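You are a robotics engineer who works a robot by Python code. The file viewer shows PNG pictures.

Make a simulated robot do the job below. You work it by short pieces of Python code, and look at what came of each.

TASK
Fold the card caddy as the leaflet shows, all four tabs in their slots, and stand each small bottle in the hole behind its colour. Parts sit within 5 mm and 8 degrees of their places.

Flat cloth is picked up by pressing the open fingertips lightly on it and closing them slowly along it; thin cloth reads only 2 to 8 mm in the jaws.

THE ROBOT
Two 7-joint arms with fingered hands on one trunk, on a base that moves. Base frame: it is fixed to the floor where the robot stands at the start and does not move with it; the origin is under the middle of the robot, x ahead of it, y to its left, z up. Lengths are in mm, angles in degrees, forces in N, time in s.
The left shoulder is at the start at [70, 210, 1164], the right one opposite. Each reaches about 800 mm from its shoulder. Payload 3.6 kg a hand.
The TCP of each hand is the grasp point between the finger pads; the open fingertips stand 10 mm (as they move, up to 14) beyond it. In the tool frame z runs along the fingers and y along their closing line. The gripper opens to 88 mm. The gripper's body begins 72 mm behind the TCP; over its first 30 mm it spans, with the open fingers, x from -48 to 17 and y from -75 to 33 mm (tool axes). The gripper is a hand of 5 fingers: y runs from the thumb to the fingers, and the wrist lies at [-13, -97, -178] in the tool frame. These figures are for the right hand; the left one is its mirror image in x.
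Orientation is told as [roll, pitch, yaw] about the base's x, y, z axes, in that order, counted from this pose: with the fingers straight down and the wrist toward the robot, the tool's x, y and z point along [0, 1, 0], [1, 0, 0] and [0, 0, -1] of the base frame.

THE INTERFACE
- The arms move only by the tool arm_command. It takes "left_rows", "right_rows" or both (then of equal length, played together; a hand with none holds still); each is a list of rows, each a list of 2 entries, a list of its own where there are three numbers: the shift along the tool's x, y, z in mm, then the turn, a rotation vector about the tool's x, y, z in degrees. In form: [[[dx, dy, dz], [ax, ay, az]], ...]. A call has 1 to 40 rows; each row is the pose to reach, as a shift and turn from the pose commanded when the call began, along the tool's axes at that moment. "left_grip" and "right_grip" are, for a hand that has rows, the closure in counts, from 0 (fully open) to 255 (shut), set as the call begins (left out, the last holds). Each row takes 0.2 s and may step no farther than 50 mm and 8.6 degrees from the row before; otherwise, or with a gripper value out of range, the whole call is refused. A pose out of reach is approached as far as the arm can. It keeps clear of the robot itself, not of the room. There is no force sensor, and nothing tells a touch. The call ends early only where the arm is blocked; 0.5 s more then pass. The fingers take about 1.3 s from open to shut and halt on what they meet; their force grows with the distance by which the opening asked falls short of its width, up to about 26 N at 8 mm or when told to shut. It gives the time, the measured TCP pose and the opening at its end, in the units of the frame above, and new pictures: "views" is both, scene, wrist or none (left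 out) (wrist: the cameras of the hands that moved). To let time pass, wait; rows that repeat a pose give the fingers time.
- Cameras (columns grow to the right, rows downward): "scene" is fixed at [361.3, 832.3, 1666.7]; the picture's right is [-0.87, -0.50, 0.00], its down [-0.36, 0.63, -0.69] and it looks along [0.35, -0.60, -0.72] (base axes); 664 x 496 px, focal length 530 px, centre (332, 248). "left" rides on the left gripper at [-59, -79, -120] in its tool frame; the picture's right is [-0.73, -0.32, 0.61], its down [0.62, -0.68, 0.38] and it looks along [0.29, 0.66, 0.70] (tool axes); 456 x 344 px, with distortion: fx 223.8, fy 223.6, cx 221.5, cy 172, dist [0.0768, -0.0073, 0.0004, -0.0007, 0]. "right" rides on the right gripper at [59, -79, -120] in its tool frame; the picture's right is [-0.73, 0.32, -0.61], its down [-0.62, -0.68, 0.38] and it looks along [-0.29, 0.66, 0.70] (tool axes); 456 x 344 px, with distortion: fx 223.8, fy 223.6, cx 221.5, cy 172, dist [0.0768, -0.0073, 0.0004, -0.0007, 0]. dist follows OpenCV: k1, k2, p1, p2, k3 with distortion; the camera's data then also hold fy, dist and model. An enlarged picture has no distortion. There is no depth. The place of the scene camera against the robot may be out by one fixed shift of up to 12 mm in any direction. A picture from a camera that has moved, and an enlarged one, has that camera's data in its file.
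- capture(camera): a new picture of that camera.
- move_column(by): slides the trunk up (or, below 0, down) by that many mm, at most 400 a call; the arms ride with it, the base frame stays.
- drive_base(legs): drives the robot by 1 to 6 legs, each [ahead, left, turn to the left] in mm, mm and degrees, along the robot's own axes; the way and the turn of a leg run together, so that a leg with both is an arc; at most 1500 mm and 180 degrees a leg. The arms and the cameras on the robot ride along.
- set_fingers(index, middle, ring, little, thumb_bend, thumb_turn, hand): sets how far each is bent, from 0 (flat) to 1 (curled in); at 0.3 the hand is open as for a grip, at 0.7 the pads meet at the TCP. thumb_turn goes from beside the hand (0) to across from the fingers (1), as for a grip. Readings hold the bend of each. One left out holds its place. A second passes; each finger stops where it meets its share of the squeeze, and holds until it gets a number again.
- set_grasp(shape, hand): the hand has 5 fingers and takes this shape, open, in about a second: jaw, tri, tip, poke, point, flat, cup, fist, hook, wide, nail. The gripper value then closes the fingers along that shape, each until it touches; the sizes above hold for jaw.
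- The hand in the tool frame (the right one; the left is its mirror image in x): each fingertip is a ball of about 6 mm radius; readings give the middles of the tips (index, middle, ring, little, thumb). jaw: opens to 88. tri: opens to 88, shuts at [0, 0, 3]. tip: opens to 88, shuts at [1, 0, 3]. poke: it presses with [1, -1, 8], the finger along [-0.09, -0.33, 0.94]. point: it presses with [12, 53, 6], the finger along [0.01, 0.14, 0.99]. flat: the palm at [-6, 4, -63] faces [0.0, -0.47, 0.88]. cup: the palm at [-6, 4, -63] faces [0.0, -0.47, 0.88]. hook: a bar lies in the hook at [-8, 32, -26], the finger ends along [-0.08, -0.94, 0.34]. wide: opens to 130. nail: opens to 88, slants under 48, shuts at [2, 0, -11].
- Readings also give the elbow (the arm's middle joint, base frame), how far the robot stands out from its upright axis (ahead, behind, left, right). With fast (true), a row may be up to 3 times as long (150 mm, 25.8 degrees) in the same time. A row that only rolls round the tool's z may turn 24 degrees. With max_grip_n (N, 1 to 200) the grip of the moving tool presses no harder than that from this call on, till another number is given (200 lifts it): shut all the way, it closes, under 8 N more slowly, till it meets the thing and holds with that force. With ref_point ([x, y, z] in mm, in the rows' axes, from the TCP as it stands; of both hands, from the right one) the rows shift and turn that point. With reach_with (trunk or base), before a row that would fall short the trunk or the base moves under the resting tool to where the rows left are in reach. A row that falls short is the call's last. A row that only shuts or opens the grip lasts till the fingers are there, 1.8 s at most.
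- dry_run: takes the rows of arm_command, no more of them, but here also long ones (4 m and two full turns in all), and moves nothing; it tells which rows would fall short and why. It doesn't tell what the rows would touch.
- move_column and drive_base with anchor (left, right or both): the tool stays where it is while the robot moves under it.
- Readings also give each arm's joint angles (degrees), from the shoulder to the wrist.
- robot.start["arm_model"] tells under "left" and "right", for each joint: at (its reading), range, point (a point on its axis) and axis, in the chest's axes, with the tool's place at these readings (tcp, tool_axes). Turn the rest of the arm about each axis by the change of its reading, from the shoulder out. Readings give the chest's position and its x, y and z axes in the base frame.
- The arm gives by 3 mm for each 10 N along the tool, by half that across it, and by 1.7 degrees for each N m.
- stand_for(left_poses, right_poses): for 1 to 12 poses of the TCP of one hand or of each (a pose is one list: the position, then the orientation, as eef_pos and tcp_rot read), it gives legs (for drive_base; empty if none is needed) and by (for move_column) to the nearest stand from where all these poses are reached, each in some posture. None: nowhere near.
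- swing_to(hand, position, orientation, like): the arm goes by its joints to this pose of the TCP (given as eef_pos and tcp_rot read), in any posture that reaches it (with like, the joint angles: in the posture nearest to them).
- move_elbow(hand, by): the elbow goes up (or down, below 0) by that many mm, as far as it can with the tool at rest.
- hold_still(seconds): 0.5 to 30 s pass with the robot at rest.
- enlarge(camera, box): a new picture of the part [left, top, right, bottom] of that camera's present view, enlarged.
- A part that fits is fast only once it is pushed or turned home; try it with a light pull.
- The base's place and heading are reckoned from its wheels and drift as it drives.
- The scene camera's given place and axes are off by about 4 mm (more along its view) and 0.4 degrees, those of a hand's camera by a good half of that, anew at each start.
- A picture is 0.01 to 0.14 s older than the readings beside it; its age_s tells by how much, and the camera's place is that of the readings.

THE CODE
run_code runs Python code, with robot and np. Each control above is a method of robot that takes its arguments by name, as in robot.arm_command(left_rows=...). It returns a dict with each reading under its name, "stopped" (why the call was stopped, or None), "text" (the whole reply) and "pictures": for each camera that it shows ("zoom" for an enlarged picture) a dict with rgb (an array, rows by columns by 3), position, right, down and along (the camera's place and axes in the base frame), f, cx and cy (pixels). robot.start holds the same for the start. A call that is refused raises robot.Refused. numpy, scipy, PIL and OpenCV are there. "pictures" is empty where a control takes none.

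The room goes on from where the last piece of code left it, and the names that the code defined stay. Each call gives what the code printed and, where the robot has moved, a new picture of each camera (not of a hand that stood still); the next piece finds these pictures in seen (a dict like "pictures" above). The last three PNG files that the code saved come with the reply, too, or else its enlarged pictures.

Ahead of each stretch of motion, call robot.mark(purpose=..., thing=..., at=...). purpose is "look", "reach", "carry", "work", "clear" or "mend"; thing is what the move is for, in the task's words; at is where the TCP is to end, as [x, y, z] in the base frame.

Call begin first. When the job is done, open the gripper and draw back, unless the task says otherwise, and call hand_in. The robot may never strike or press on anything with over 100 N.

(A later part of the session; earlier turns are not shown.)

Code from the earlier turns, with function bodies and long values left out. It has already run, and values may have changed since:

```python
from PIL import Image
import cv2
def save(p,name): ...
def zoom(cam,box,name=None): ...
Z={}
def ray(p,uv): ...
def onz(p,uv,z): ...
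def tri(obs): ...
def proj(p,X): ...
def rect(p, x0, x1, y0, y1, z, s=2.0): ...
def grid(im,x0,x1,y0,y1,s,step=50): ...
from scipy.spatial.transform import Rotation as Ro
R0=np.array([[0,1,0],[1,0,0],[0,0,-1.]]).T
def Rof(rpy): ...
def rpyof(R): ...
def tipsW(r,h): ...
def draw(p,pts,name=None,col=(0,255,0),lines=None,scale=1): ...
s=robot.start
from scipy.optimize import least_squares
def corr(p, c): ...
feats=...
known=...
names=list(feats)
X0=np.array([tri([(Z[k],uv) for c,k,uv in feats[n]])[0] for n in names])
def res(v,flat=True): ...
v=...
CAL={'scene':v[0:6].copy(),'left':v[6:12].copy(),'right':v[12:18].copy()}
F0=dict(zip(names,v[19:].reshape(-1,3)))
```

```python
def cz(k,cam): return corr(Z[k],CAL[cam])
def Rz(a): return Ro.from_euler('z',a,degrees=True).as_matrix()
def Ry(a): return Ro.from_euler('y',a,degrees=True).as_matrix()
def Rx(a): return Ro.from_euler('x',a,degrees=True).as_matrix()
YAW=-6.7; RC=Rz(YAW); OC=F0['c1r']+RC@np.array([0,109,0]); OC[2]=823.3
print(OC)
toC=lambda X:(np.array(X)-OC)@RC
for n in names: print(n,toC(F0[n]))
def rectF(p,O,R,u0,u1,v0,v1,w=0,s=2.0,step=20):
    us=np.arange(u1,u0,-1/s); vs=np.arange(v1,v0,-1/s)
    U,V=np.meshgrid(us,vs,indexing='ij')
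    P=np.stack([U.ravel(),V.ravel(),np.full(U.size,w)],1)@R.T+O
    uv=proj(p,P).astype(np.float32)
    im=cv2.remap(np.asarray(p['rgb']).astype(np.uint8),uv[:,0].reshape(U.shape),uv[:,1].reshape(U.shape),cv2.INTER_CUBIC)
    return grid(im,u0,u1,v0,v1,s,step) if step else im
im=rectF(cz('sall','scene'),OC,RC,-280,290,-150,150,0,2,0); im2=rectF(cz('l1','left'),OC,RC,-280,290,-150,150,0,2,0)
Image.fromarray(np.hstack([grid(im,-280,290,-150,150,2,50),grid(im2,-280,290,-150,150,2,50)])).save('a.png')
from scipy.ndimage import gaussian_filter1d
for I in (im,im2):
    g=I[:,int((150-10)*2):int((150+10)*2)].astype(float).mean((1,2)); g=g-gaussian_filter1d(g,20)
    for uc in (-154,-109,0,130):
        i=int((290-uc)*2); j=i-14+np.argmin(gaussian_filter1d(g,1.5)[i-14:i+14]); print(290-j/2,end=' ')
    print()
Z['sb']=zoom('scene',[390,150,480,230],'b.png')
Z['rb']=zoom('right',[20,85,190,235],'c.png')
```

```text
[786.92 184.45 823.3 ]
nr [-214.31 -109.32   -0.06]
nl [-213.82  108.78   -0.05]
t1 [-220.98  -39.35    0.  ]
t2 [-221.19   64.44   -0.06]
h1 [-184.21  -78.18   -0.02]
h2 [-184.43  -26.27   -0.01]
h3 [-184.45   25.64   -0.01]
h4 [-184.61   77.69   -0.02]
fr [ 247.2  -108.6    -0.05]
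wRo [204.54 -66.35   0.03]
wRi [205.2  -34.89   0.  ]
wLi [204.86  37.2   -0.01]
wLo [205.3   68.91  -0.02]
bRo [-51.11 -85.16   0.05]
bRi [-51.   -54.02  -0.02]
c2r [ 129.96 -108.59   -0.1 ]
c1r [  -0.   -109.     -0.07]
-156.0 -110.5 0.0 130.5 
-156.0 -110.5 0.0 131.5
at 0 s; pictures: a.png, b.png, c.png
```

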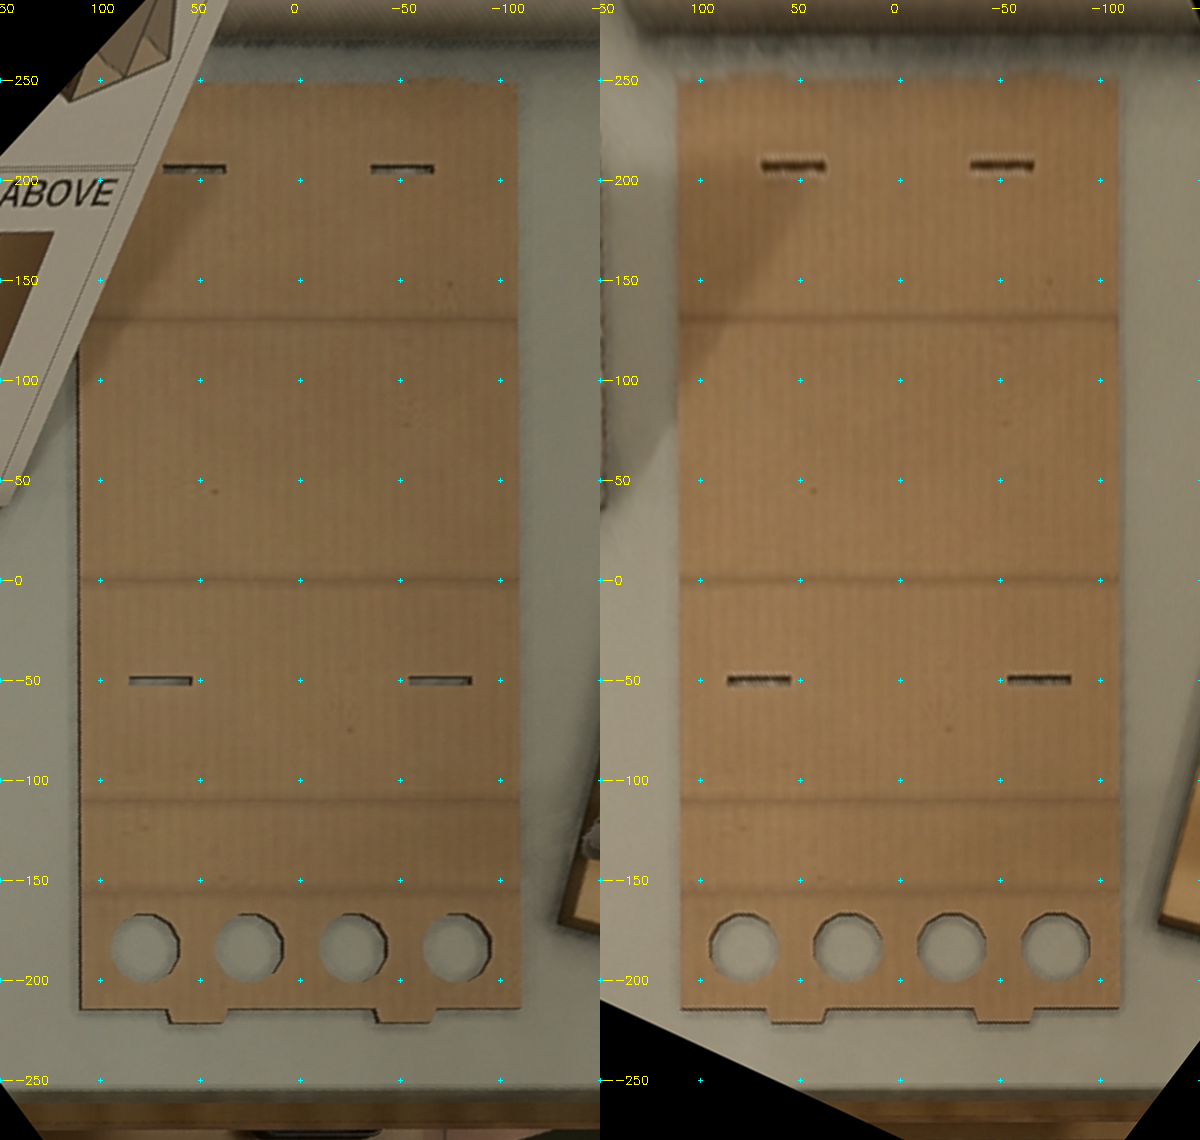

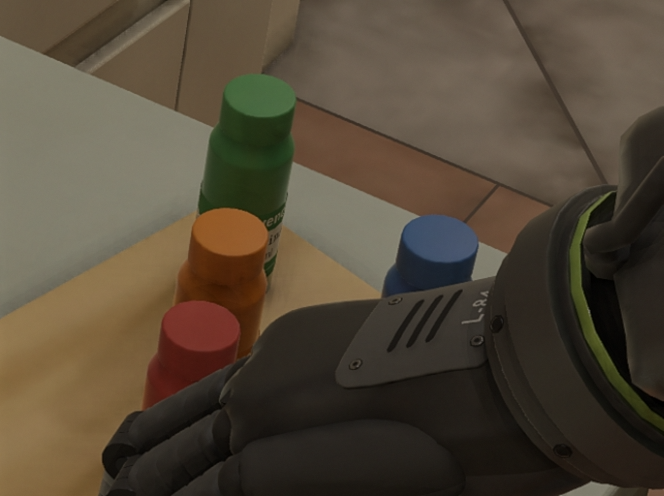

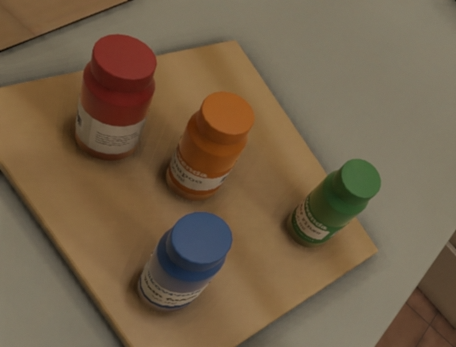

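```python
BT={}
for n,a,b in [('red',(200,326),(124,57)),('orange',(229,233),(227,114)),('green',(259,95),(360.5,178)),('blue',(439,239),(200.5,238))]:
    X,e=tri([(cz('sb','scene'),a),(cz('rb','right'),b)]);BT[n]=X;print(n,X,e,toC(X))
p=cz('sb','scene');print('cap dia',78/p['f']*np.linalg.norm(BT['red']-p['position']),'body',92/p['f']*np.linalg.norm(BT['green']-[0,0,35]-p['position']))
X,e=tri([(cz('sfull','scene'),(359,214.5)),(cz('rb','right'),(236,41))]);print('board corner',X,e,toC(X))
for uv in [(236,41),(378,250)]: print(toC(onz(cz('rb','right'),uv,X[2])))
print(toC(onz(cz('sfull','scene'),(413,255),X[2])))
# leaflet
L=corr(s['pictures']['left'],CAL['left']);S=cz('sfull','scene')
for a,b in [((173,163),(128,43)),((250,296),(222,151))]:
    X,e=tri([(S,a),(L,b)]);print('leaflet',X,e,toC(X))
print('leaf far foot',toC(onz(S,(73,462),821)))
for uv in [(271,495),(484,229),(320,130)]: print('table',toC(onz(S,uv,821)))
print({k:v for k,v in s['pictures']['left'].items() if k!='rgb'})
```

```text
red [631.21  13.21 922.5 ] [0.7, 0.7] [-134.66 -188.24   99.2 ]
orange [642.64 -38.2  921.53] [0.8, 0.8] [-117.31 -237.97   98.23]
green [ 664.79 -116.2   921.93] [0.5, 0.5] [ -86.21 -312.84   98.63]
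blue [577.51 -72.16 922.  ] [0.7, 0.7] [-178.04 -279.29   98.7 ]
cap dia 26.9690706177881 body 35.32830136113323
board corner [757.66  14.1  831.37] [0.6, 0.6] [  -9.18 -172.6     8.07]
[  -8.42 -172.54    8.07]
[ -58.4  -364.04    8.07]
[-175.29 -136.61    8.07]
leaflet [ 984.63  313.63 1086.39] [1.0, 1.0] [181.29 151.37 263.09]
leaflet [836.72 332.46 823.44] [0.9, 0.9] [ 32.19 152.81   0.14]
leaf far foot [ 30.81 566.16  -2.3 ]
table [-253.28  416.71   -2.3 ]
table [-259.77 -313.72   -2.3 ]
table [ 280.14 -402.21   -2.3 ]
{'position': array([ 425.7,  201.6, 1195.4]), 'right': array([-0.32, -0.73, -0.61]), 'down': array([-0.68,  0.62, -0.38]), 'along': array([ 0.66,  0.29, -0.7 ]), 'f': 223.8, 'cx': 221.5, 'cy': 172.0, 'fy': 223.6, 'dist': array([ 0.08, -0.01,  0.  , -0.  ,  0.  ]), 'model': 'radial', 'age_s': 0.044}
at 0 s; pictures: none, as the robot has not moved
```

```python
AM=s['arm_model']
def fk(h,q):
    m=AM[h];R=np.eye(3);t=np.zeros(3);pts=[];axs=[]
    for i in range(7):
        p=np.array(m['point'][i]);a=np.array(m['axis'][i]);a=a/np.linalg.norm(a)
        pts.append(R@p+t);axs.append(R@a)
        Ri=Ro.from_rotvec(a*np.radians(q[i]-m['at'][i])).as_matrix()
        t=t+R@(p-Ri@p);R=R@Ri
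    T=np.array(m['tool_axes']).T
    return R@np.array(m['tcp'])+t,R@T,np.array(pts),np.array(axs)
def ik(h,P,R,q0,w0=0.02):
    lo,hi=np.array(AM[h]['range']).T
    def f(q):
        p,r,_,_=fk(h,q)
        return np.r_[p-P,Ro.from_matrix(R@r.T).as_rotvec()*200,(q-q0)*w0]
    o=least_squares(f,np.clip(q0,lo+1.01,hi-1.01),bounds=(lo+1,hi-1),max_nfev=60)
    return o.x,np.linalg.norm(o.fun[:6])
def interp(P0,R_0,P1,R1,t):
    rv=Ro.from_matrix(R1@R_0.T).as_rotvec()
    return P0+(P1-P0)*t,Ro.from_rotvec(rv*t).as_matrix()@R_0
def simpath(h,poses,stand,q0=None,n=6):
    # poses in card frame; stand=(u,v,w of chest)
    q=np.array(AM[h]['at'] if q0 is None else q0,float);c=np.array(stand,float)
    P0,R_0,_,_=fk(h,q)
    for P,R in poses:
        P=np.array(P)-c
        for t in np.linspace(0,1,n+1)[1:]:
            q,e=ik(h,*interp(P0,R_0,P,R,t),q)
        _,_,pts,_=fk(h,q);P0,R_0=P,R
        print(h,'err %.1f'%e,np.round(q),'elb',np.round(pts[3]+c),'wr',np.round(pts[5]+c),'d',round(np.linalg.norm(pts[5]-pts[1])))
    return q
RT=lambda yaw,pitch=0,roll=0: Rz(yaw)@Ry(pitch)@Rx(roll)@R0
for stand in [(-545,-20,343),(-545,-80,343),(-545,-80,280)]:
    print(stand)
    simpath('left',[((-75,130,-10),RT(-90)),((-190,130,20),RT(-60)),((-90,110,10),RT(-90,-30))],stand)
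    simpath('right',[((100,-95,10),RT(70,-20)),((100,-95,10),RT(90,-20)),((60,-95,90),Ry(-50)@RT(90,-20)),((120,0,190),RT(0)),((-130,0,210),RT(0)),((-200,0,120),RT(0)),((-110,0,30),RT(0)),((-200,0,10),RT(0,-20))],stand)
```

```text
(-545, -20, 343)
left err 42.8 [-65. 146.  25. 106. 163. -18. -91.] elb [-230.  351.  431.] wr [-95. 221. 206.] d 408
left err 0.0 [-60. 141.  15. 133. 163.  17. -72.] elb [-255.  378.  443.] wr [-227.  220.  198.] d 291
left err 50.8 [-65. 146.  13. 104.  51.  43.  22.] elb [-233.  356.  427.] wr [-112.  281.  172.] d 415
right err 0.0 [  88.   14. -146.   46. -145.  -43. -113.] elb [-178. -289.  308.] wr [  60. -242.  144.] d 574
right err 16.1 [  76.    4. -146.   11. -155.  -73. -110.] elb [-186. -238.  244.] wr [  91. -245.  150.] d 601
right err 94.5 [  72.    6. -121.    3. -163.  -80. -154.] elb [-190. -236.  235.] wr [  89. -277.  154.] d 599
right err 0.0 [ 115.   -4. -135.   60.  -77.   46. -117.] elb [-193. -191.  453.] wr [ 23. -13. 368.] d 547
right err 0.0 [ 147.    0. -131.  123.  -93.   45.  -63.] elb [-297. -210.  592.] wr [-227.  -13.  388.] d 336
right err 0.0 [ 138.  -11. -130.  134. -113.   53.  -31.] elb [-267. -152.  553.] wr [-297.  -13.  298.] d 287
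right err 0.0 [ 120.  -14. -146.  114. -127.   47.  -34.] elb [-211. -143.  470.] wr [-207.  -13.  208.] d 373
right err 24.1 [ 110.  -22. -143.  128. -139.   80.  -12.] elb [-210. -100.  418.] wr [-327.  -19.  163.] d 317
(-545, -80, 343)
left err 35.6 [-65. 140.  23. 102. 163. -24. -97.] elb [-247.  318.  422.] wr [-88. 213. 200.] d 423
left err 0.0 [-53. 128.   7. 130. 163.   7. -83.] elb [-308.  369.  437.] wr [-227.  220.  198.] d 304
left err 88.2 [ -65.  120.   31.  110.  163.  -30. -104.] elb [-318.  389.  391.] wr [-131.  254.  211.] d 392
right err 0.0 [  87.    7. -146.   44. -143.  -39. -111.] elb [-173. -314.  306.] wr [  60. -242.  144.] d 576
right err 17.2 [  76.   -1. -146.   11. -155.  -68. -107.] elb [-187. -268.  244.] wr [  89. -246.  150.] d 601
right err 95.4 [  73.   -1. -136.    3. -148.  -75. -152.] elb [-191. -266.  233.] wr [  91. -272.  158.] d 599
right err 0.0 [ 107.  -11. -126.   46.  -82.   54. -119.] elb [-191. -207.  416.] wr [ 23. -13. 368.] d 574
right err 0.0 [ 138.   -3. -120.  113.  -92.   57.  -66.] elb [-262. -248.  559.] wr [-227.  -13.  388.] d 377
right err 0.0 [ 132.  -15. -123.  123. -106.   59.  -39.] elb [-252. -190.  527.] wr [-297.  -13.  298.] d 335
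right err 0.0 [ 116.  -18. -139.  105. -117.   51.  -43.] elb [-211. -179.  449.] wr [-207.  -13.  208.] d 411
right err 30.1 [ 106.  -22. -136.  119. -135.   80.  -23.] elb [-206. -157.  400.] wr [-321.  -27.  165.] d 355
(-545, -80, 280)
left err 0.0 [-65. 136.  30.  97. 161. -38. -95.] elb [-260.  334.  355.] wr [-62. 227. 168.] d 442
left err 0.0 [-35. 132.  -1. 136. 163.   1. -76.] elb [-337.  358.  432.] wr [-227.  220.  198.] d 279
left err 58.0 [ -65.  117.   38.  108.  163.  -38. -101.] elb [-329.  396.  325.] wr [-116.  263.  176.] d 400
right err 0.0 [  98.   10. -146.   55. -144.  -37. -107.] elb [-173. -330.  298.] wr [  60. -242.  144.] d 557
right err 5.0 [  81.   -1. -146.   11. -156.  -73. -101.] elb [-179. -268.  211.] wr [ 106. -247.  145.] d 601
right err 106.5 [  81.   -1. -138.    3. -151.  -80. -142.] elb [-179. -265.  210.] wr [ 111. -269.  174.] d 599
right err 0.0 [ 114.  -13. -127.   42.  -72.   58. -126.] elb [-202. -199.  382.] wr [ 23. -13. 368.] d 580
right err 0.0 [ 149.   -3. -121.  110.  -77.   54.  -78.] elb [-310. -251.  535.] wr [-227.  -13.  388.] d 390
right err 0.0 [ 150.  -14. -121.  124.  -90.   48.  -49.] elb [-319. -194.  526.] wr [-297.  -13.  298.] d 332
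right err 0.0 [ 132.  -21. -139.  109. -105.   41.  -46.] elb [-257. -164.  453.] wr [-207.  -13.  208.] d 395
right err 19.5 [ 119.  -22. -128.  125. -126.   80.  -22.] elb [-228. -155.  399.] wr [-333.  -23.  160.] d 328
at 0 s; pictures: none, as the robot has not moved
```

```python
def ik_all(h,P,R,psis=range(-90,181,15),margin=2):
    # P,R in chest frame; swivel psi: 0 = elbow down, 90 = elbow outward
    lo,hi=np.array(AM[h]['range']).T;q0=np.array(AM[h]['at'],float)
    p0,R_0,pts,axs=fk(h,q0);S=pts[1];E0=pts[3];W0=pts[5]
    W=P+R@R_0.T@(W0-p0);d=np.linalg.norm(W-S);l1=np.linalg.norm(E0-S);l2=np.linalg.norm(W0-E0)
    if d>l1+l2-1: return []
    n=(W-S)/d;a=(l1*l1-l2*l2+d*d)/(2*d);r=np.sqrt(l1*l1-a*a)
    e1=np.array([0,0,-1.]);e1-=n*(e1@n);e1/=np.linalg.norm(e1);e2=np.cross(n,e1)*(1 if h=='left' else -1)
    def frame(S,E,W):
        x=(E-S)/np.linalg.norm(E-S);z=np.cross(E-S,W-E);z/=np.linalg.norm(z);return np.stack([x,np.cross(z,x),z],1)
    def ang(u,v,ax): 
        u=u-ax*(u@ax);v=v-ax*(v@ax);return np.degrees(np.arctan2(np.cross(u,v)@ax,u@v))
    def three(ax,Rt):
        a1,a2,a3=[x/np.linalg.norm(x) for x in ax];t=Rt@a3;out=[]
        A=(a1@a3)-(a1@a2)*(a2@a3);B=a1@np.cross(a2,a3);C=a1@t-(a1@a2)*(a2@a3)
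        c=np.clip(C/np.hypot(A,B),-1,1)
        for sg in (1,-1):
            b=np.arctan2(B,A)+sg*np.arccos(c);R2=Ro.from_rotvec(a2*b).as_matrix()
            al=ang(R2@a3,t,a1);R1=Ro.from_rotvec(a1*np.radians(al)).as_matrix()
            out.append([al,np.degrees(b),ang(a2,(R1@R2).T@Rt@a2,a3)])
        return out
    res=[]
    for psi in psis:
        E=S+n*a+r*(e1*np.cos(np.radians(psi))+e2*np.sin(np.radians(psi)))
        Ru=frame(S,E,W)@frame(S,E0,W0).T
        d4=ang(W0-E0,Ru.T@(W-E),axs[3]/np.linalg.norm(axs[3]));Rf=Ru@Ro.from_rotvec(axs[3]/np.linalg.norm(axs[3])*np.radians(d4)).as_matrix()
        for sh in three(axs[:3],Ru):
            for wr in three(axs[4:],Rf.T@R@R_0.T):
                q=q0+np.r_[sh,d4,wr];q=(q+180)%360-180
                if np.all(q>lo+margin)&np.all(q<hi-margin): res.append((psi,q,E))
    return res
def show(h,P,R,stand,psis=range(-30,151,30)):
    c=np.array(stand,float);print(h,P)
    for psi,q,E in ik_all(h,np.array(P)-c,R,psis): print('   ',psi,np.round(q).astype(int),np.round(E+c).astype(int))
st=(-545,-50,343)
for h in ('left','right'):
    p,R,_,_=fk(h,AM[h]['at']);show(h,p+st,R,st)
for P,R in [((-75,130,-10),RT(-90)),((-190,130,20),RT(-60)),((-90,110,10),RT(-90,-30))]: show('left',P,R,st)
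for P,R in [((100,-95,10),RT(90,-20)),((60,-95,90),Ry(-50)@RT(90,-20)),((120,0,190),RT(0)),((-200,0,120),RT(0)),((-110,0,30),RT(0)),((-200,0,10),RT(0,-20))]: show('right',P,R,st)
```

```text
left [-45.9 211.3 256.6]
    90 [ 111   68  -97  119 -107   74 -126] [-344  433  392]
    90 [111  68 -97 119  74 -74  54] [-344  433  392]
    120 [ -26  127   29  119  -95   48 -120] [-369  395  510]
    120 [-26 127  29 119  85 -48  60] [-369  395  510]
right [  -2.1 -198.7  251.4]
    120 [ -48  142   53  110  -99   57 -107] [-277 -433  500]
    120 [-48 142  53 110  81 -57  73] [-277 -433  500]
    120 [ 132   38 -127  110  -99   57 -107] [-277 -433  500]
    120 [ 132   38 -127  110   81  -57   73] [-277 -433  500]
left (-75, 130, -10)
    60 [ 35  43 -41  92 -94  76 118] [-325  356  162]
    60 [ 35  43 -41  92  86 -76 -62] [-325  356  162]
    90 [ 63  53 -84  92 -73  54 115] [-292  388  252]
    90 [ 63  53 -84  92 107 -54 -65] [-292  388  252]
    120 [  94   47 -130   92  -40   36   98] [-251  368  342]
    120 [  94   47 -130   92  140  -36  -82] [-251  368  342]
left (-190, 130, 20)
    60 [  -2   52  -16  132 -118   68  162] [-455  398  149]
    60 [ -2  52 -16 132  62 -68 -18] [-455  398  149]
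    90 [ 38  74 -66 132  64 -43  -3] [-401  447  263]
    150 [-55 142   6 132 137  17 -48] [-262  346  460]
    150 [-55 142   6 132 -43 -17 132] [-262  346  460]
left (-90, 110, 10)
    60 [ 25  44 -33  86 -64  71  96] [-358  362  145]
    60 [ 25  44 -33  86 116 -71 -84] [-358  362  145]
    90 [ 50  56 -75  86 -35  55  81] [-323  398  225]
    90 [ 50  56 -75  86 145 -55 -99] [-323  398  225]
    120 [  84   52 -126   86    2   49   56] [-274  388  305]
right (100, -95, 10)
right (60, -95, 90)
    0 [  28   -1   -2   88 -122   76   70] [-309 -255   86]
    0 [  28   -1   -2   88   58  -76 -110] [-309 -255   86]
    30 [  32   19  -25   88 -104   56   79] [-298 -348  109]
    30 [  32   19  -25   88   76  -56 -101] [-298 -348  109]
    60 [ 46  35 -53  88 -84  35  81] [-273 -416  173]
    60 [ 46  35 -53  88  96 -35 -99] [-273 -416  173]
    90 [ 71  41 -91  88 -42  16  59] [-241 -440  261]
    90 [  71   41  -91   88  138  -16 -121] [-241 -440  261]
    120 [  95   34 -128   88   54   18  -18] [-211 -414  349]
    120 [  95   34 -128   88 -126  -18  162] [-211 -414  349]
right (120, 0, 190)
    90 [  92    0  -89   54 -120   71 -121] [-172 -231  356]
    90 [ 92   0 -89  54  60 -71  59] [-172 -231  356]
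    120 [ 105   -3 -116   54  -95   58 -117] [-180 -219  410]
    120 [ 105   -3 -116   54   85  -58   63] [-180 -219  410]
    150 [ 115  -11 -141   54  -66   44 -120] [-200 -184  450]
    150 [ 115  -11 -141   54  113  -44   60] [-200 -184  450]
right (-200, 0, 120)
    150 [ 134  -12 -126  129 -109   57  -36] [-256 -174  538]
    150 [ 134  -12 -126  129   71  -57  144] [-256 -174  538]
right (-110, 0, 30)
    120 [  99    2 -125  110 -130   70  -56] [-172 -248  378]
    120 [  99    2 -125  110   50  -70  124] [-172 -248  378]
    150 [ 117  -14 -141  110 -122   50  -39] [-207 -167  456]
    150 [ 117  -14 -141  110   58  -50  141] [-207 -167  456]
right (-200, 0, 10)
    -30 [ -23  -11  -48  122  122   64 -144] [-576 -182   62]
    -30 [-23 -11 -48 122 -58 -64  36] [-576 -182   62]
at 0 s; pictures: none, as the robot has not moved
```

```python
robot.mark(purpose='reach',thing='card caddy',at=[880,60,840])
r=robot.set_grasp(shape='nail',hand='right')
print(r['text'])
r=robot.set_grasp(shape='flat',hand='left')
print(r['left_fingertips'],r['left_bend'])
LAST=r
p=zoom('scene',[450,70,540,140],'a.png')
p=zoom('scene',[370,180,490,290],'b.png')
```

```text
time: 0.9
left_eef_pos: [505.8, 261.4, 1075.6]
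left_tcp_rot: [0.0, 0.1, 0.1]
left_opening: 87.6
left_shape: jaw
left_bend: [0.3, 0.3, 0.3, 0.3, 0.3, 0.97]
left_fingertips: [[-4.6, 48.6, 1.8], [8.9, 49.7, 2.5], [23.5, 49.4, 0.3], [36.5, 48.2, -15.8], [0.0, -49.7, 1.2]]
left_joint angles: [-25.6, 128.3, 27.6, 119.2, 85.8, -47.2, 59.8]
left_elbow: [181.1, 442.2, 1329.8]
right_eef_pos: [549.5, -146.9, 1069.5]
right_tcp_rot: [0.0, 0.1, 0.0]
right_opening: 85.9
right_shape: nail
right_bend: [0.31, 0.9, 0.92, 0.93, 0.33, 0.97]
right_fingertips: [[1.8, 47.8, 2.7], [-8.6, -3.1, -35.1], [-21.3, -5.6, -41.9], [-31.0, -6.9, -47.8], [-0.4, -49.5, 0.8]]
right_joint angles: [100.5, 45.8, -87.4, 109.8, -113.1, 81.0, -114.6]
right_elbow: [302.2, -412.6, 1209.7]
trunk travel left (down, up): [-700.0, 240.0]
robot x, y, heading: [-4.5, -2.4, 0.0]
stands out: [605.0, 267.0, 522.0, 473.0]
chest position: [3.4, -0.2, 1166.3]
chest axes: [[1.0, 0.0, -0.0026], [0.0, 1.0, -0.0003], [0.0026, 0.0003, 1.0]]
[[-9.0, 77.6, -16.6], [8.7, 87.2, -14.0], [27.5, 79.6, -18.1], [44.8, 60.6, -26.6], [-41.0, 42.8, -38.0]] [0.02, 0.02, 0.03, 0.04, 0.32, 0.07]
at 2 s; pictures: scene, left, a.png, b.png
```

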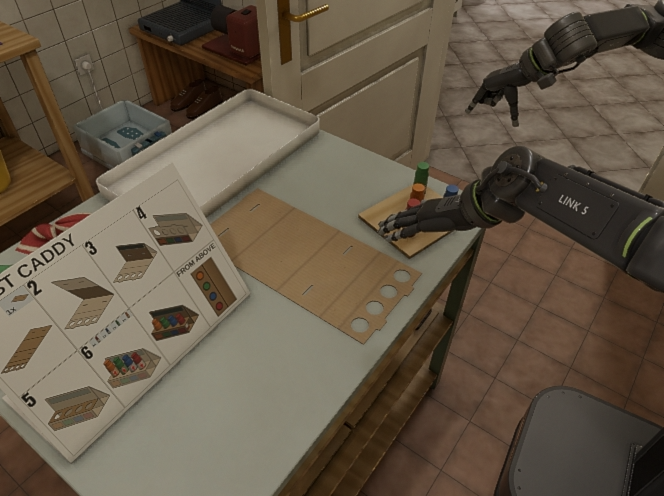

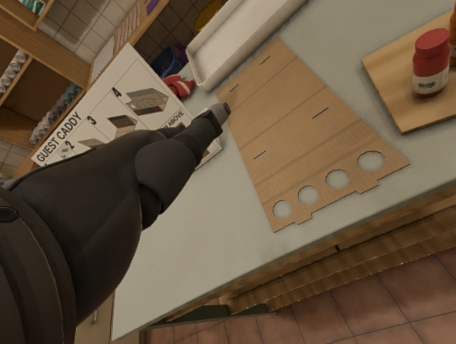

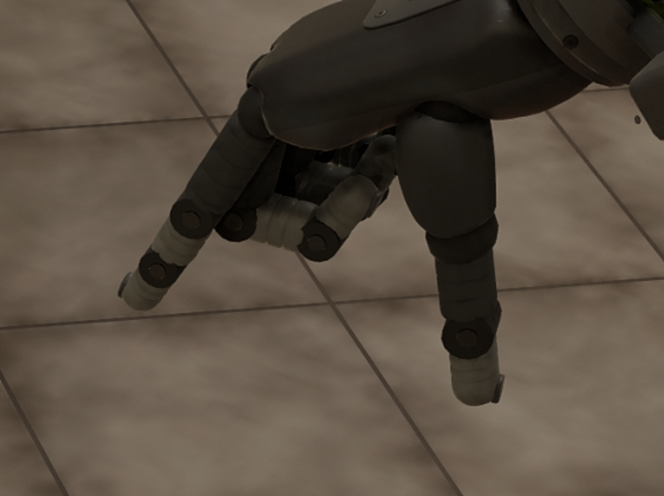

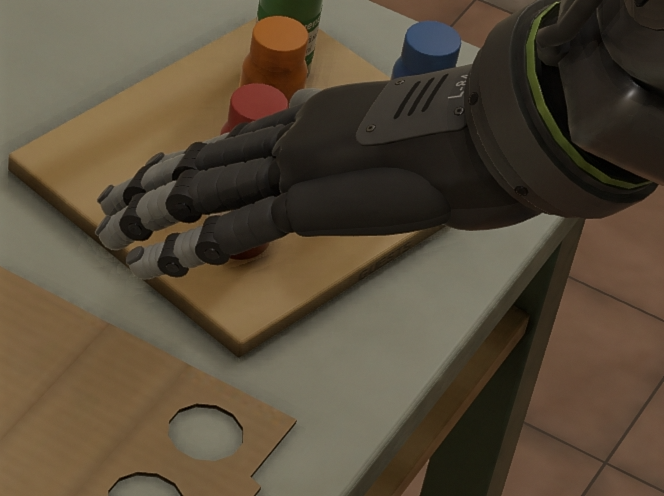

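```python
st=(-537,-50,343)
for P,R in [((-76,104,-23),RT(-90,-10)),((-76,124,60),RT(-90,-10)),((-200,170,-23),RT(-90,-10))]: show('left',P,R,st,range(30,151,15))
for P,R in [((75,-92,15),RT(84,-10)),(Ry(-50)@np.array((75,-92,15)),Ry(-50)@RT(84,-10))]: show('right',P,R,st,range(0,151,15))
def leg_to(r,xy,head):
    x,y,h=r['robot x, y, heading'];d=Rz(-h)[:2,:2]@(np.array(xy)-[x,y]);th=np.radians(head-h)
    V=np.eye(2) if abs(th)<1e-4 else np.array([[np.sin(th),-(1-np.cos(th))],[1-np.cos(th),np.sin(th)]])/th
    a=np.linalg.solve(V,d);return [float(a[0]),float(a[1]),float(head-h)]
tgt=(OC+RC@np.array([-545,-50,0]))[:2];leg=leg_to(LAST,tgt,YAW);print(tgt,leg)
```

```text
left (-76, 104, -23)
    60 [ 31  42 -41  91 -86  70 112] [-329  353  149]
    60 [ 31  42 -41  91  94 -70 -68] [-329  353  149]
    75 [ 42  49 -60  91 -75  59 110] [-312  375  190]
    75 [ 42  49 -60  91 105 -59 -70] [-312  375  190]
    90 [ 58  52 -83  91 -62  49 105] [-291  386  235]
    90 [ 58  52 -83  91 118 -49 -75] [-291  386  235]
    105 [  75   52 -107   91  -45   40   96] [-268  383  279]
    105 [  75   52 -107   91  135  -40  -84] [-268  383  279]
    120 [  89   47 -128   91  -23   34   80] [-244  368  321]
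    120 [  89   47 -128   91  157  -34 -100] [-244  368  321]
left (-76, 124, 60)
    60 [ 35  48 -36  98 -82  76 120] [-325  376  179]
    60 [ 35  48 -36  98  98 -76 -60] [-325  376  179]
    75 [ 48  56 -56  98 -71  65 117] [-315  399  226]
    75 [ 48  56 -56  98 109 -65 -63] [-315  399  226]
    90 [ 67  59 -83  98 -59  54 111] [-302  410  278]
    90 [ 67  59 -83  98 121 -54 -69] [-302  410  278]
    105 [  89   58 -111   98  -43   45  102] [-285  406  329]
    105 [  89   58 -111   98  137  -45  -78] [-285  406  329]
    120 [ 105   52 -135   98  -23   39   87] [-267  389  377]
    120 [ 105   52 -135   98  157  -39  -93] [-267  389  377]
left (-200, 170, -23)
    60 [ -7  48  -7 114 -90  77 108] [-466  387  135]
    60 [ -7  48  -7 114  90 -77 -72] [-466  387  135]
    75 [ -2  60 -20 114 -81  64 107] [-448  422  182]
    75 [ -2  60 -20 114  99 -64 -73] [-448  422  182]
    90 [ 14  71 -43 114 -72  52 104] [-421  443  233]
    90 [ 14  71 -43 114 108 -52 -76] [-421  443  233]
    105 [ 54  76 -90 114 -59  40  96] [-388  451  283]
    105 [ 54  76 -90 114 121 -40 -84] [-388  451  283]
    120 [  94   71 -137  114  -39   30   82] [-349  443  330]
    120 [  94   71 -137  114  141  -30  -98] [-349  443  330]
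right (75, -92, 15)
    30 [  53    8  -31   47 -107   77  108] [-210 -287  180]
    30 [ 53   8 -31  47  73 -77 -72] [-210 -287  180]
    45 [ 57  12 -45  47 -94  71 109] [-204 -306  194]
    45 [ 57  12 -45  47  86 -71 -71] [-204 -306  194]
    60 [ 61  16 -60  47 -80  65 109] [-198 -320  212]
    60 [ 61  16 -60  47 100 -65 -71] [-198 -320  212]
    75 [ 67  18 -76  47 -65  59 107] [-190 -328  233]
    75 [ 67  18 -76  47 115 -59 -73] [-190 -328  233]
    90 [ 73  19 -91  47 -49  54 103] [-183 -331  256]
    90 [ 73  19 -91  47 131 -54 -77] [-183 -331  256]
    105 [  79   18 -107   47  -32   50   97] [-176 -327  279]
    105 [  79   18 -107   47  148  -50  -83] [-176 -327  279]
    120 [  85   15 -123   47  -13   47   90] [-170 -318  300]
    135 [  89   12 -137   47    6   47   81] [-166 -303  318]
right [ 36.72 -92.    67.1 ]
    0 [  17   -2   -6  101 -134   67   81] [-354 -248   58]
    0 [ 17  -2  -6 101  46 -67 -99] [-354 -248   58]
    15 [  19    9  -16  101 -129   58   90] [-346 -302   65]
    15 [ 19   9 -16 101  51 -58 -90] [-346 -302   65]
    30 [  23   20  -27  101 -125   48   99] [-331 -352   84]
    30 [ 23  20 -27 101  55 -48 -81] [-331 -352   84]
    45 [  30   29  -40  101 -123   39  108] [-313 -395  115]
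    45 [ 30  29 -40 101  57 -39 -72] [-313 -395  115]
    60 [  40   37  -55  101 -123   29  120] [-291 -426  155]
    60 [ 40  37 -55 101  57 -29 -60] [-291 -426  155]
    75 [  53   42  -73  101 -130   19  138] [-268 -445  201]
    75 [ 53  42 -73 101  50 -19 -42] [-268 -445  201]
    90 [ 68  43 -94 101  24 -12  -6] [-245 -450  251]
    105 [  83   41 -113  101  153   12 -125] [-223 -440  301]
    105 [  83   41 -113  101  -27  -12   55] [-223 -440  301]
    120 [  95   35 -131  101  129   20  -91] [-204 -417  348]
    120 [  95   35 -131  101  -51  -20   89] [-204 -417  348]
    135 [ 104   26 -145  101  123   29  -74] [-190 -381  388]
    135 [ 104   26 -145  101  -57  -29  106] [-190 -381  388]
[239.8  198.38] [232.287244605277, 214.83368609261692, -6.7]
at 2 s; pictures: none, as the robot has not moved
```

```python
robot.mark(purpose='reach',thing='card caddy',at=[860,85,840])
r=robot.drive_base(legs=[leg]);LAST=r
print(r['text'])
```

```text
time: 4.4
left_eef_pos: [774.6, 400.9, 1074.6]
left_tcp_rot: [-0.1, 0.2, -7.0]
left_opening: 0.0
left_shape: flat
left_bend: [0.0, 0.0, 0.0, 0.0, 0.7, 0.0]
left_fingertips: [[-10.5, 81.0, -20.8], [8.7, 87.2, -14.0], [26.9, 82.4, -20.4], [46.8, 65.3, -31.9], [-34.1, 46.9, -40.3]]
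left_joint angles: [-25.6, 128.3, 27.6, 119.2, 85.9, -47.2, 59.8]
left_elbow: [471.5, 621.1, 1334.6]
right_eef_pos: [768.0, -9.6, 1068.9]
right_tcp_rot: [-0.1, 0.3, -7.0]
right_opening: 85.9
right_shape: nail
right_bend: [0.31, 0.93, 0.95, 0.96, 0.3, 0.97]
right_fingertips: [[1.8, 47.8, 2.7], [-8.1, -3.0, -38.6], [-21.2, -5.9, -46.4], [-30.7, -7.0, -51.8], [-0.4, -49.5, 0.8]]
right_joint angles: [100.5, 45.7, -87.4, 109.8, -113.1, 81.0, -114.5]
right_elbow: [489.1, -239.9, 1208.9]
trunk travel left (down, up): [-700.0, 240.0]
robot x, y, heading: [239.8, 201.4, -6.8]
stands out: [606.0, 267.0, 523.0, 472.0]
chest position: [243.7, 204.1, 1164.6]
chest axes: [[0.9923, -0.1236, -0.0035], [0.1236, 0.9923, -0.0009], [0.0036, 0.0005, 1.0]]
at 4 s; pictures: scene, right, left
```

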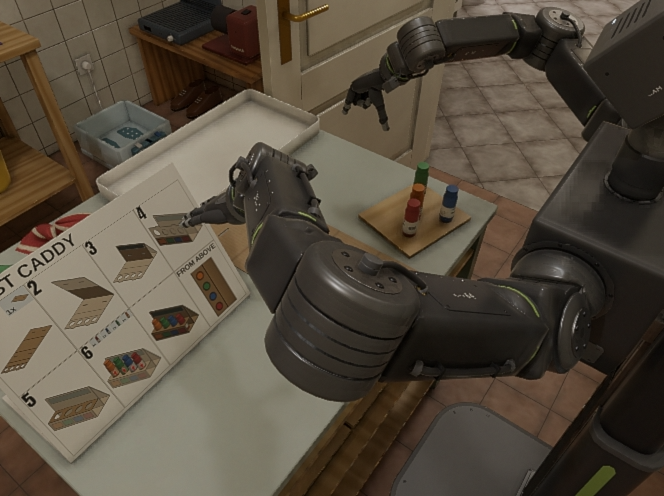

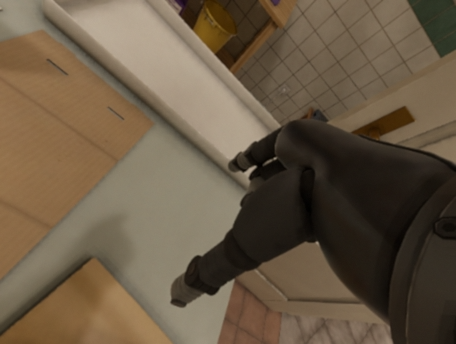

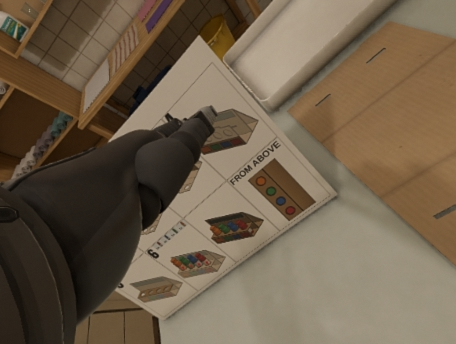

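```python
Z['r4']=zoom('right',[0,10,180,290]);Z['l4']=zoom('left',[270,10,456,270])
b=(-80,270,-150,150)
Image.fromarray(np.hstack([rectF(cz('r4','right'),OC,RC,*b,0,2,50),rectF(cz('l4','left'),OC,RC,*b,0,2,50)])).save('a.png')
Z['l5']=zoom('left',[190,150,330,260],'b.png')
Z['s5']=zoom('scene',[380,150,480,245],'c.png')
```

```text
at 4 s; pictures: a.png, b.png, c.png
```

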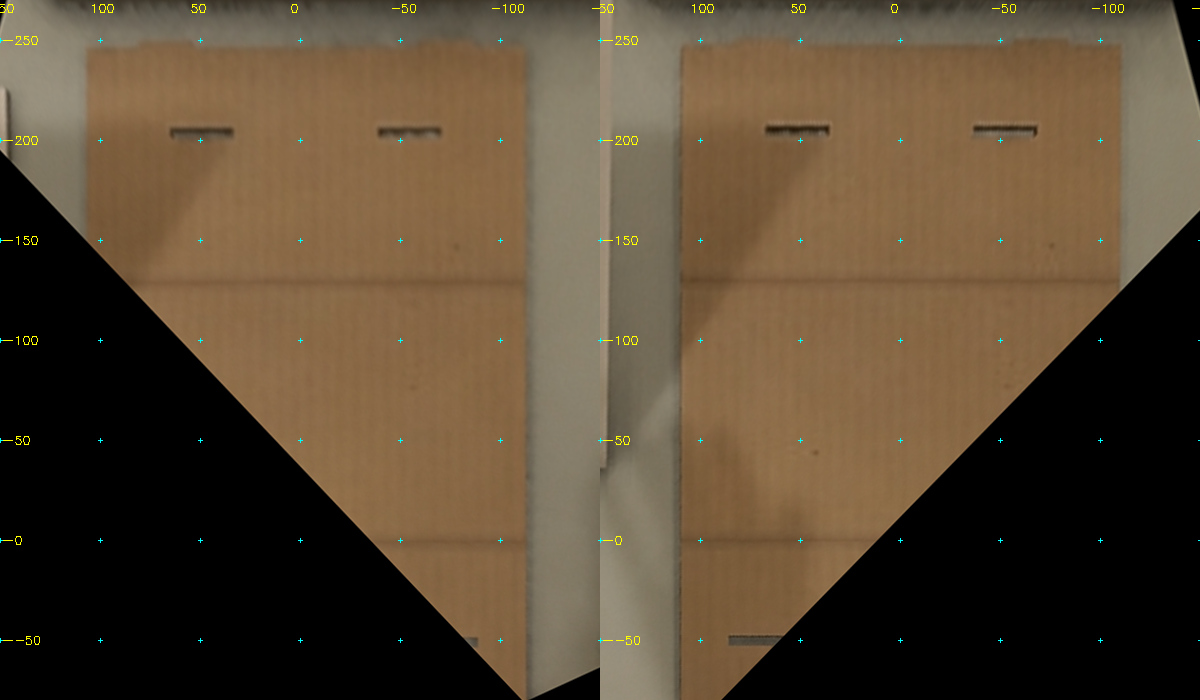

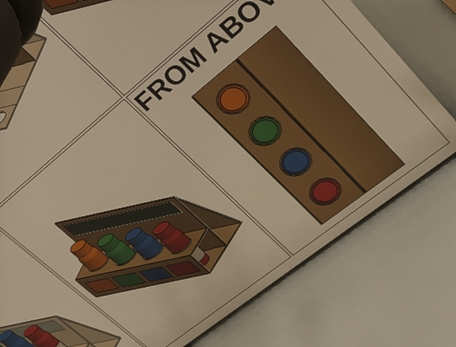

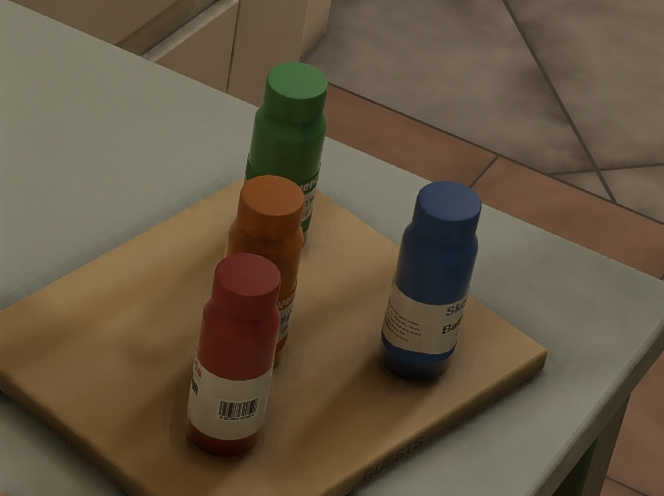

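```python
def chest(r):
    A=np.array(r['chest axes'])
    # columns are the chest axes in the base frame
    c=np.array(r['chest position'],float)
    h=r['robot x, y, heading'][2]
    if np.sign(A[0,1])!=np.sign(np.sin(np.radians(h))): A=A
    return c,A.T
c,A=chest(LAST);print(A,toC(c))
for h in ('left','right'):
    p,R,_,_=fk(h,LAST[h+'_joint angles']);print(A@p+c,LAST[h+'_eef_pos'])
def W(P,R): return OC+RC@np.array(P,float),RC@R
def sols(h,P,R,r=None,psis=range(0,166,15)):
    c,A=chest(r or LAST);Pw,Rw=W(P,R)
    return [(psi,q,toC(A@E+c)) for psi,q,E in ik_all(h,A.T@(Pw-c),A.T@Rw,psis)]
def swingpath(h,q1,r=None,n=8):
    r=r or LAST;c,A=chest(r);q0=np.array(r[h+'_joint angles'])
    for t in np.linspace(0,1,n+1):
        p,R,pts,_=fk(h,q0+(q1-q0)*t);tp=p+np.array(r[h+'_fingertips'])@R.T
        print(np.round(toC(A@p+c)),'mid tip',np.round(toC(A@tp[1]+c)),'wr',np.round(toC(A@pts[5]+c)),'elb',np.round(toC(A@pts[3]+c)))
for psi,q,E in sols('left',(-76,116,30),RT(-90,-10)):
    if q[5]<0 and psi in(60,75): print(psi,np.round(q),E);qL=q
swingpath('left',qL)
```

```text
[[ 0.99  0.12  0.  ]
 [-0.12  0.99  0.  ]
 [-0.   -0.    1.  ]] [-541.8   -43.86  341.3 ]
[ 771.13  401.45 1076.13] [774.6, 400.9, 1074.6]
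[ 764.04  -10.08 1071.24] [768.0, -9.6, 1068.9]
60 [ 34.  46. -38.  96.  96. -74. -62.] [-325.26  371.4   166.25]
75 [ 47.  53. -58.  96. 107. -62. -65.] [-312.48  394.35  212.03]
[-41. 214. 253.] mid tip [ 46. 222. 267.] wr [-138.  227.  431.] elb [-362.  397.  511.]
[-52. 292. 246.] mid tip [ 36. 300. 258.] wr [-144.  299.  427.] elb [-401.  430.  482.]
[-71. 344. 220.] mid tip [ 17. 348. 228.] wr [-155.  358.  404.] elb [-429.  454.  441.]
[-87. 365. 179.] mid tip [  1. 360. 183.] wr [-161.  397.  365.] elb [-444.  468.  393.]
[-96. 356. 132.] mid tip [-10. 335. 136.] wr [-158.  411.  317.] elb [-443.  472.  342.]
[-95. 320.  89.] mid tip [-16. 279.  96.] wr [-143.  400.  269.] elb [-427.  466.  294.]
[-88. 262.  56.] mid tip [-24. 202.  70.] wr [-118.  366.  228.] elb [-397.  451.  254.]
[-80. 191.  37.] mid tip [-40. 115.  59.] wr [-90. 311. 201.] elb [-358.  427.  225.]
[-76. 116.  30.] mid tip [-67.  33.  59.] wr [-63. 242. 188.] elb [-312.  394.  212.]
at 4 s; pictures: none, as the robot has not moved
```

```python
CMD={}
def sync(r,hs=('left','right')):
    for h in hs: CMD[h]=(np.array(r[h+'_eef_pos'],float),Rof(r[h+'_tcp_rot']))
def st(r=None,hs=('left','right')):
    r=r or LAST
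    if r.get('stopped'): print('STOPPED',r['stopped'])
    for h in hs:
        P=np.array(r[h+'_eef_pos']);R=Rof(r[h+'_tcp_rot'])
        print(h,'tcp',np.round(toC(P),1),'err',np.round((P-CMD[h][0])@RC,1),'rot err',np.round(np.degrees(Ro.from_matrix(R@CMD[h][1].T).as_rotvec())@RC,1),'open',r[h+'_opening'],'q',np.round(r[h+'_joint angles']).astype(int),'elb',np.round(toC(r[h+'_elbow'])))
        print('   tips',np.round(toC(tipsW(r,h)),1).tolist(),r[h+'_bend'])
sync(LAST)
robot.mark(purpose='reach',thing='base of the card caddy',at=W((-76,104,-23),np.eye(3))[0].tolist())
r=robot.set_fingers(index=0.05,middle=0.0,ring=0.05,hand='left')
Pw,Rw=W((-76,116,20),RT(-90,-10))
r=robot.swing_to(hand='left',position=Pw.tolist(),orientation=rpyof(Rw).tolist(),like=[38,48,-45,96,100,-70,-63]);LAST=r
CMD['left']=(Pw,Rw);st();print(r['left_fingertips'],r['time'],r['chest position'])
```

```text
left tcp [-78.2 114.7  21.1] err [-2.2 -1.3  1.1] rot err [-0.1  0.2  0.2] open 30.2 q [ 36  48 -43  96  98 -70 -64] elb [-326.  376.  175.]
   tips [[-86.9, 41.1, 50.5], [-69.2, 29.4, 53.9], [-50.9, 41.4, 50.7], [-32.0, 57.0, 61.4], [-112.1, 75.5, 69.1]] [0.04, 0.0, 0.05, 0.0, 0.7, 0.0]
right tcp [   3.  -195.8  245.9] err [-0.9 -0.9  0.3] rot err [ 0.1 -0.1 -0. ] open 85.9 q [ 101   46  -88  110 -113   81 -114] elb [-249. -458.  388.]
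   tips [[50.8, -194.3, 243.0], [0.0, -203.9, 284.5], [-2.9, -217.0, 292.3], [-4.0, -226.5, 297.7], [-46.6, -196.0, 245.3]] [0.31, 0.93, 0.95, 0.96, 0.3, 0.97]
[[-9.0, 77.6, -16.0], [8.7, 89.8, -17.4], [27.0, 77.5, -16.4], [45.9, 64.0, -29.7], [-34.1, 46.9, -40.3]] 8.6 [243.4, 203.0, 1163.4]
at 9 s; pictures: scene, left
```

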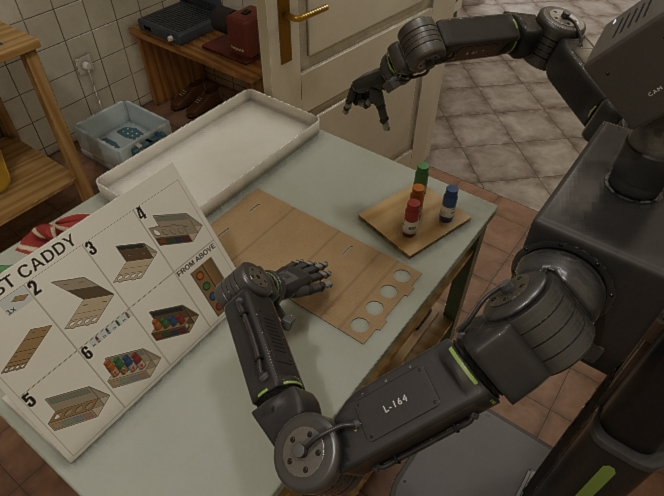

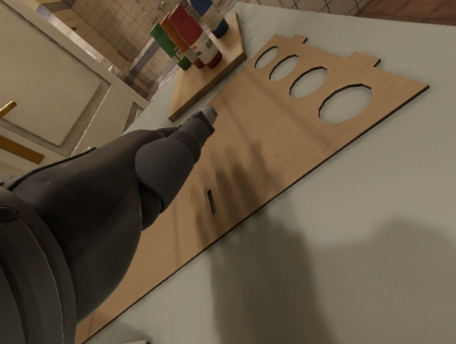

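```python
def rows_for(h,poses):
    P0,R_0=CMD[h]
    return [[[float(x) for x in R_0.T@(P-P0)],[float(x) for x in np.degrees(Ro.from_matrix(R_0.T@R).as_rotvec())]] for P,R in poses]
def dense(h,way,step=30,astep=7,n=None,ease=True,start=None):
    # way: list of (P,R) in base frame -> rows along the polyline
    pts=[start or CMD[h]]+list(way)
    L=[max(np.linalg.norm(b[0]-a[0])/step,np.degrees(Ro.from_matrix(b[1]@a[1].T).magnitude())/astep,1e-6) for a,b in zip(pts[:-1],pts[1:])]
    S=np.r_[0,np.cumsum(L)]
    if n is None: n=max(1,int(np.ceil(S[-1]*(1.2 if ease else 1))))
    t=np.arange(1,n+1)/n
    if ease: t=0.6*t+0.4*(3*t**2-2*t**3)
    out=[]
    for x in t*S[-1]:
        i=min(np.searchsorted(S,x,side='left')-1,len(L)-1);i=max(i,0)
        out.append(interp(*pts[i],*pts[i+1],min(1,(x-S[i])/L[i])))
    return out
def dry(h,way,**k):
    r=robot.dry_run(**{h+'_rows':rows_for(h,dense(h,way,**k))});print(r['text']);return r
PR=((72,-100,60),RT(84,-10))
dry('right',[W(*PR)])
for psi,q,E in sols('right',*PR):
    if psi in(75,90): 
        print(psi,np.round(q),E)
        if psi==90: swingpath('right',q)
```

```text
right hand would fall short: row 9, 10, 11, 12, 13, 14, 15 (row 9: joint 7 at its end (1 is at the shoulder); short by 16.0 mm and 6.0 degrees; another posture of the arm reaches the last pose; with reach_with the robot looks for a place from which the rows are in reach)
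right fingertips at the last pose, as now bent (base frame): [[854.0, 122.0, 891.0], [850.0, 64.0, 922.0], [862.0, 57.0, 929.0], [871.0, 53.0, 935.0], [834.0, 27.0, 875.0]]
75 [ 71.  21. -75.  53. -66.  62. 112.] [-195.06 -343.72  250.7 ]
75 [ 71.  21. -75.  53. 114. -62. -68.] [-195.06 -343.72  250.7 ]
90 [ 78.  22. -91.  53. -51.  56. 108.] [-188.92 -347.01  277.5 ]
[  -0. -197.  247.] mid tip [  -3. -206.  285.] wr [ -97. -209.  425.] elb [-248. -457.  385.]
[  13. -167.  225.] mid tip [   9. -188.  259.] wr [ -66. -209.  408.] elb [-236. -445.  375.]
[  32. -145.  207.] mid tip [  23. -172.  234.] wr [ -36. -210.  387.] elb [-225. -432.  363.]
[  53. -132.  188.] mid tip [  36. -159.  211.] wr [ -10. -211.  364.] elb [-215. -419.  351.]
[  72. -127.  164.] mid tip [  48. -148.  187.] wr [  14. -213.  338.] elb [-207. -405.  337.]
[  83. -127.  134.] mid tip [  58. -139.  163.] wr [  34. -216.  310.] elb [-200. -391.  323.]
[  83. -124.  104.] mid tip [  65. -130.  139.] wr [  50. -219.  280.] elb [-195. -377.  308.]
[  78. -115.   78.] mid tip [  72. -120.  117.] wr [  63. -223.  250.] elb [-191. -362.  293.]
[  72. -100.   60.] mid tip [  79. -110.   98.] wr [  71. -227.  218.] elb [-189. -347.  277.]
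90 [ 78.  22. -91.  53. 129. -56. -72.] [-188.92 -347.01  277.5 ]
[  -0. -197.  247.] mid tip [  -3. -206.  285.] wr [ -97. -209.  425.] elb [-248. -457.  385.]
[-39. -99. 239.] mid tip [ -29. -126.  266.] wr [ -66. -209.  408.] elb [-236. -445.  375.]
[-38. -28. 297.] mid tip [-27. -66. 301.] wr [ -36. -210.  387.] elb [-225. -432.  363.]
[ 27. -12. 363.] mid tip [ 24. -47. 346.] wr [ -10. -211.  364.] elb [-215. -419.  351.]
[129. -50. 374.] mid tip [104. -72. 352.] wr [  14. -213.  338.] elb [-207. -405.  337.]
[ 208. -112.  304.] mid tip [ 169. -117.  298.] wr [  34. -216.  310.] elb [-200. -391.  323.]
[ 218. -153.  187.] mid tip [ 183. -149.  205.] wr [  50. -219.  280.] elb [-195. -377.  308.]
[ 158. -146.   88.] mid tip [ 142. -144.  124.] wr [  63. -223.  250.] elb [-191. -362.  293.]
[  72. -100.   60.] mid tip [  79. -110.   98.] wr [  71. -227.  218.] elb [-189. -347.  277.]
at 9 s; pictures: scene
```

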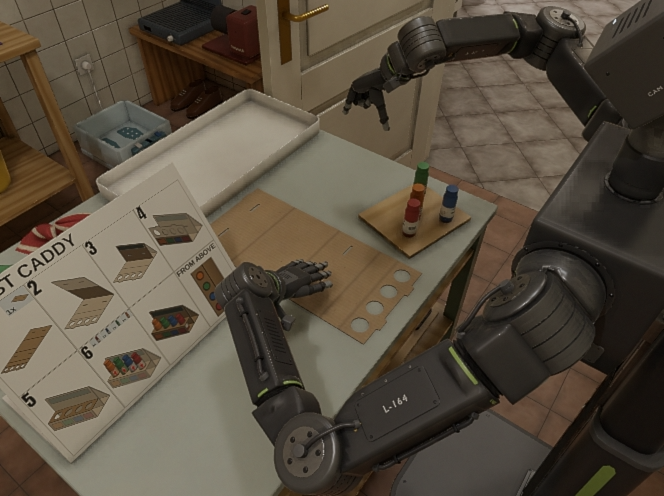

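```python
robot.mark(purpose='reach',thing='back panel of the card caddy',at=W((75,-92,15),np.eye(3))[0].tolist())
PR=((72,-100,70),RT(84,-10))
Pw,Rw=W(*PR)
try:
    r=robot.swing_to(hand='right',position=Pw.tolist(),orientation=rpyof(Rw).tolist(),like=[76,22,-85,53,124,-58,-70]);LAST=r
    CMD['right']=(Pw,Rw);st();print(r['time'],r['chest position'])
except robot.Refused as e: print(e)
```

```text
left tcp [-77.8 115.2  20.6] err [-1.8 -0.8  0.6] rot err [-0.1  0.2  0.3] open 30.2 q [ 36  48 -43  96  98 -70 -64] elb [-328.  380.  174.]
   tips [[-86.3, 41.5, 50.0], [-68.6, 29.8, 53.4], [-50.3, 41.9, 50.2], [-31.5, 57.6, 60.9], [-111.5, 75.9, 68.6]] [0.04, 0.0, 0.05, 0.0, 0.7, 0.0]
right tcp [ 70.3 -99.4  70.6] err [-1.7  0.6  0.6] rot err [0.  0.2 0.2] open 85.9 q [ 74  23 -80  55 119 -60 -67] elb [-194. -353.  266.]
   tips [[73.3, -52.0, 76.2], [77.5, -109.9, 108.1], [90.1, -115.4, 115.2], [99.4, -118.3, 120.3], [65.7, -147.8, 61.2]] [0.31, 0.93, 0.95, 0.96, 0.3, 0.97]
13.7 [243.2, 203.5, 1165.2]
at 14 s; pictures: scene, right
```

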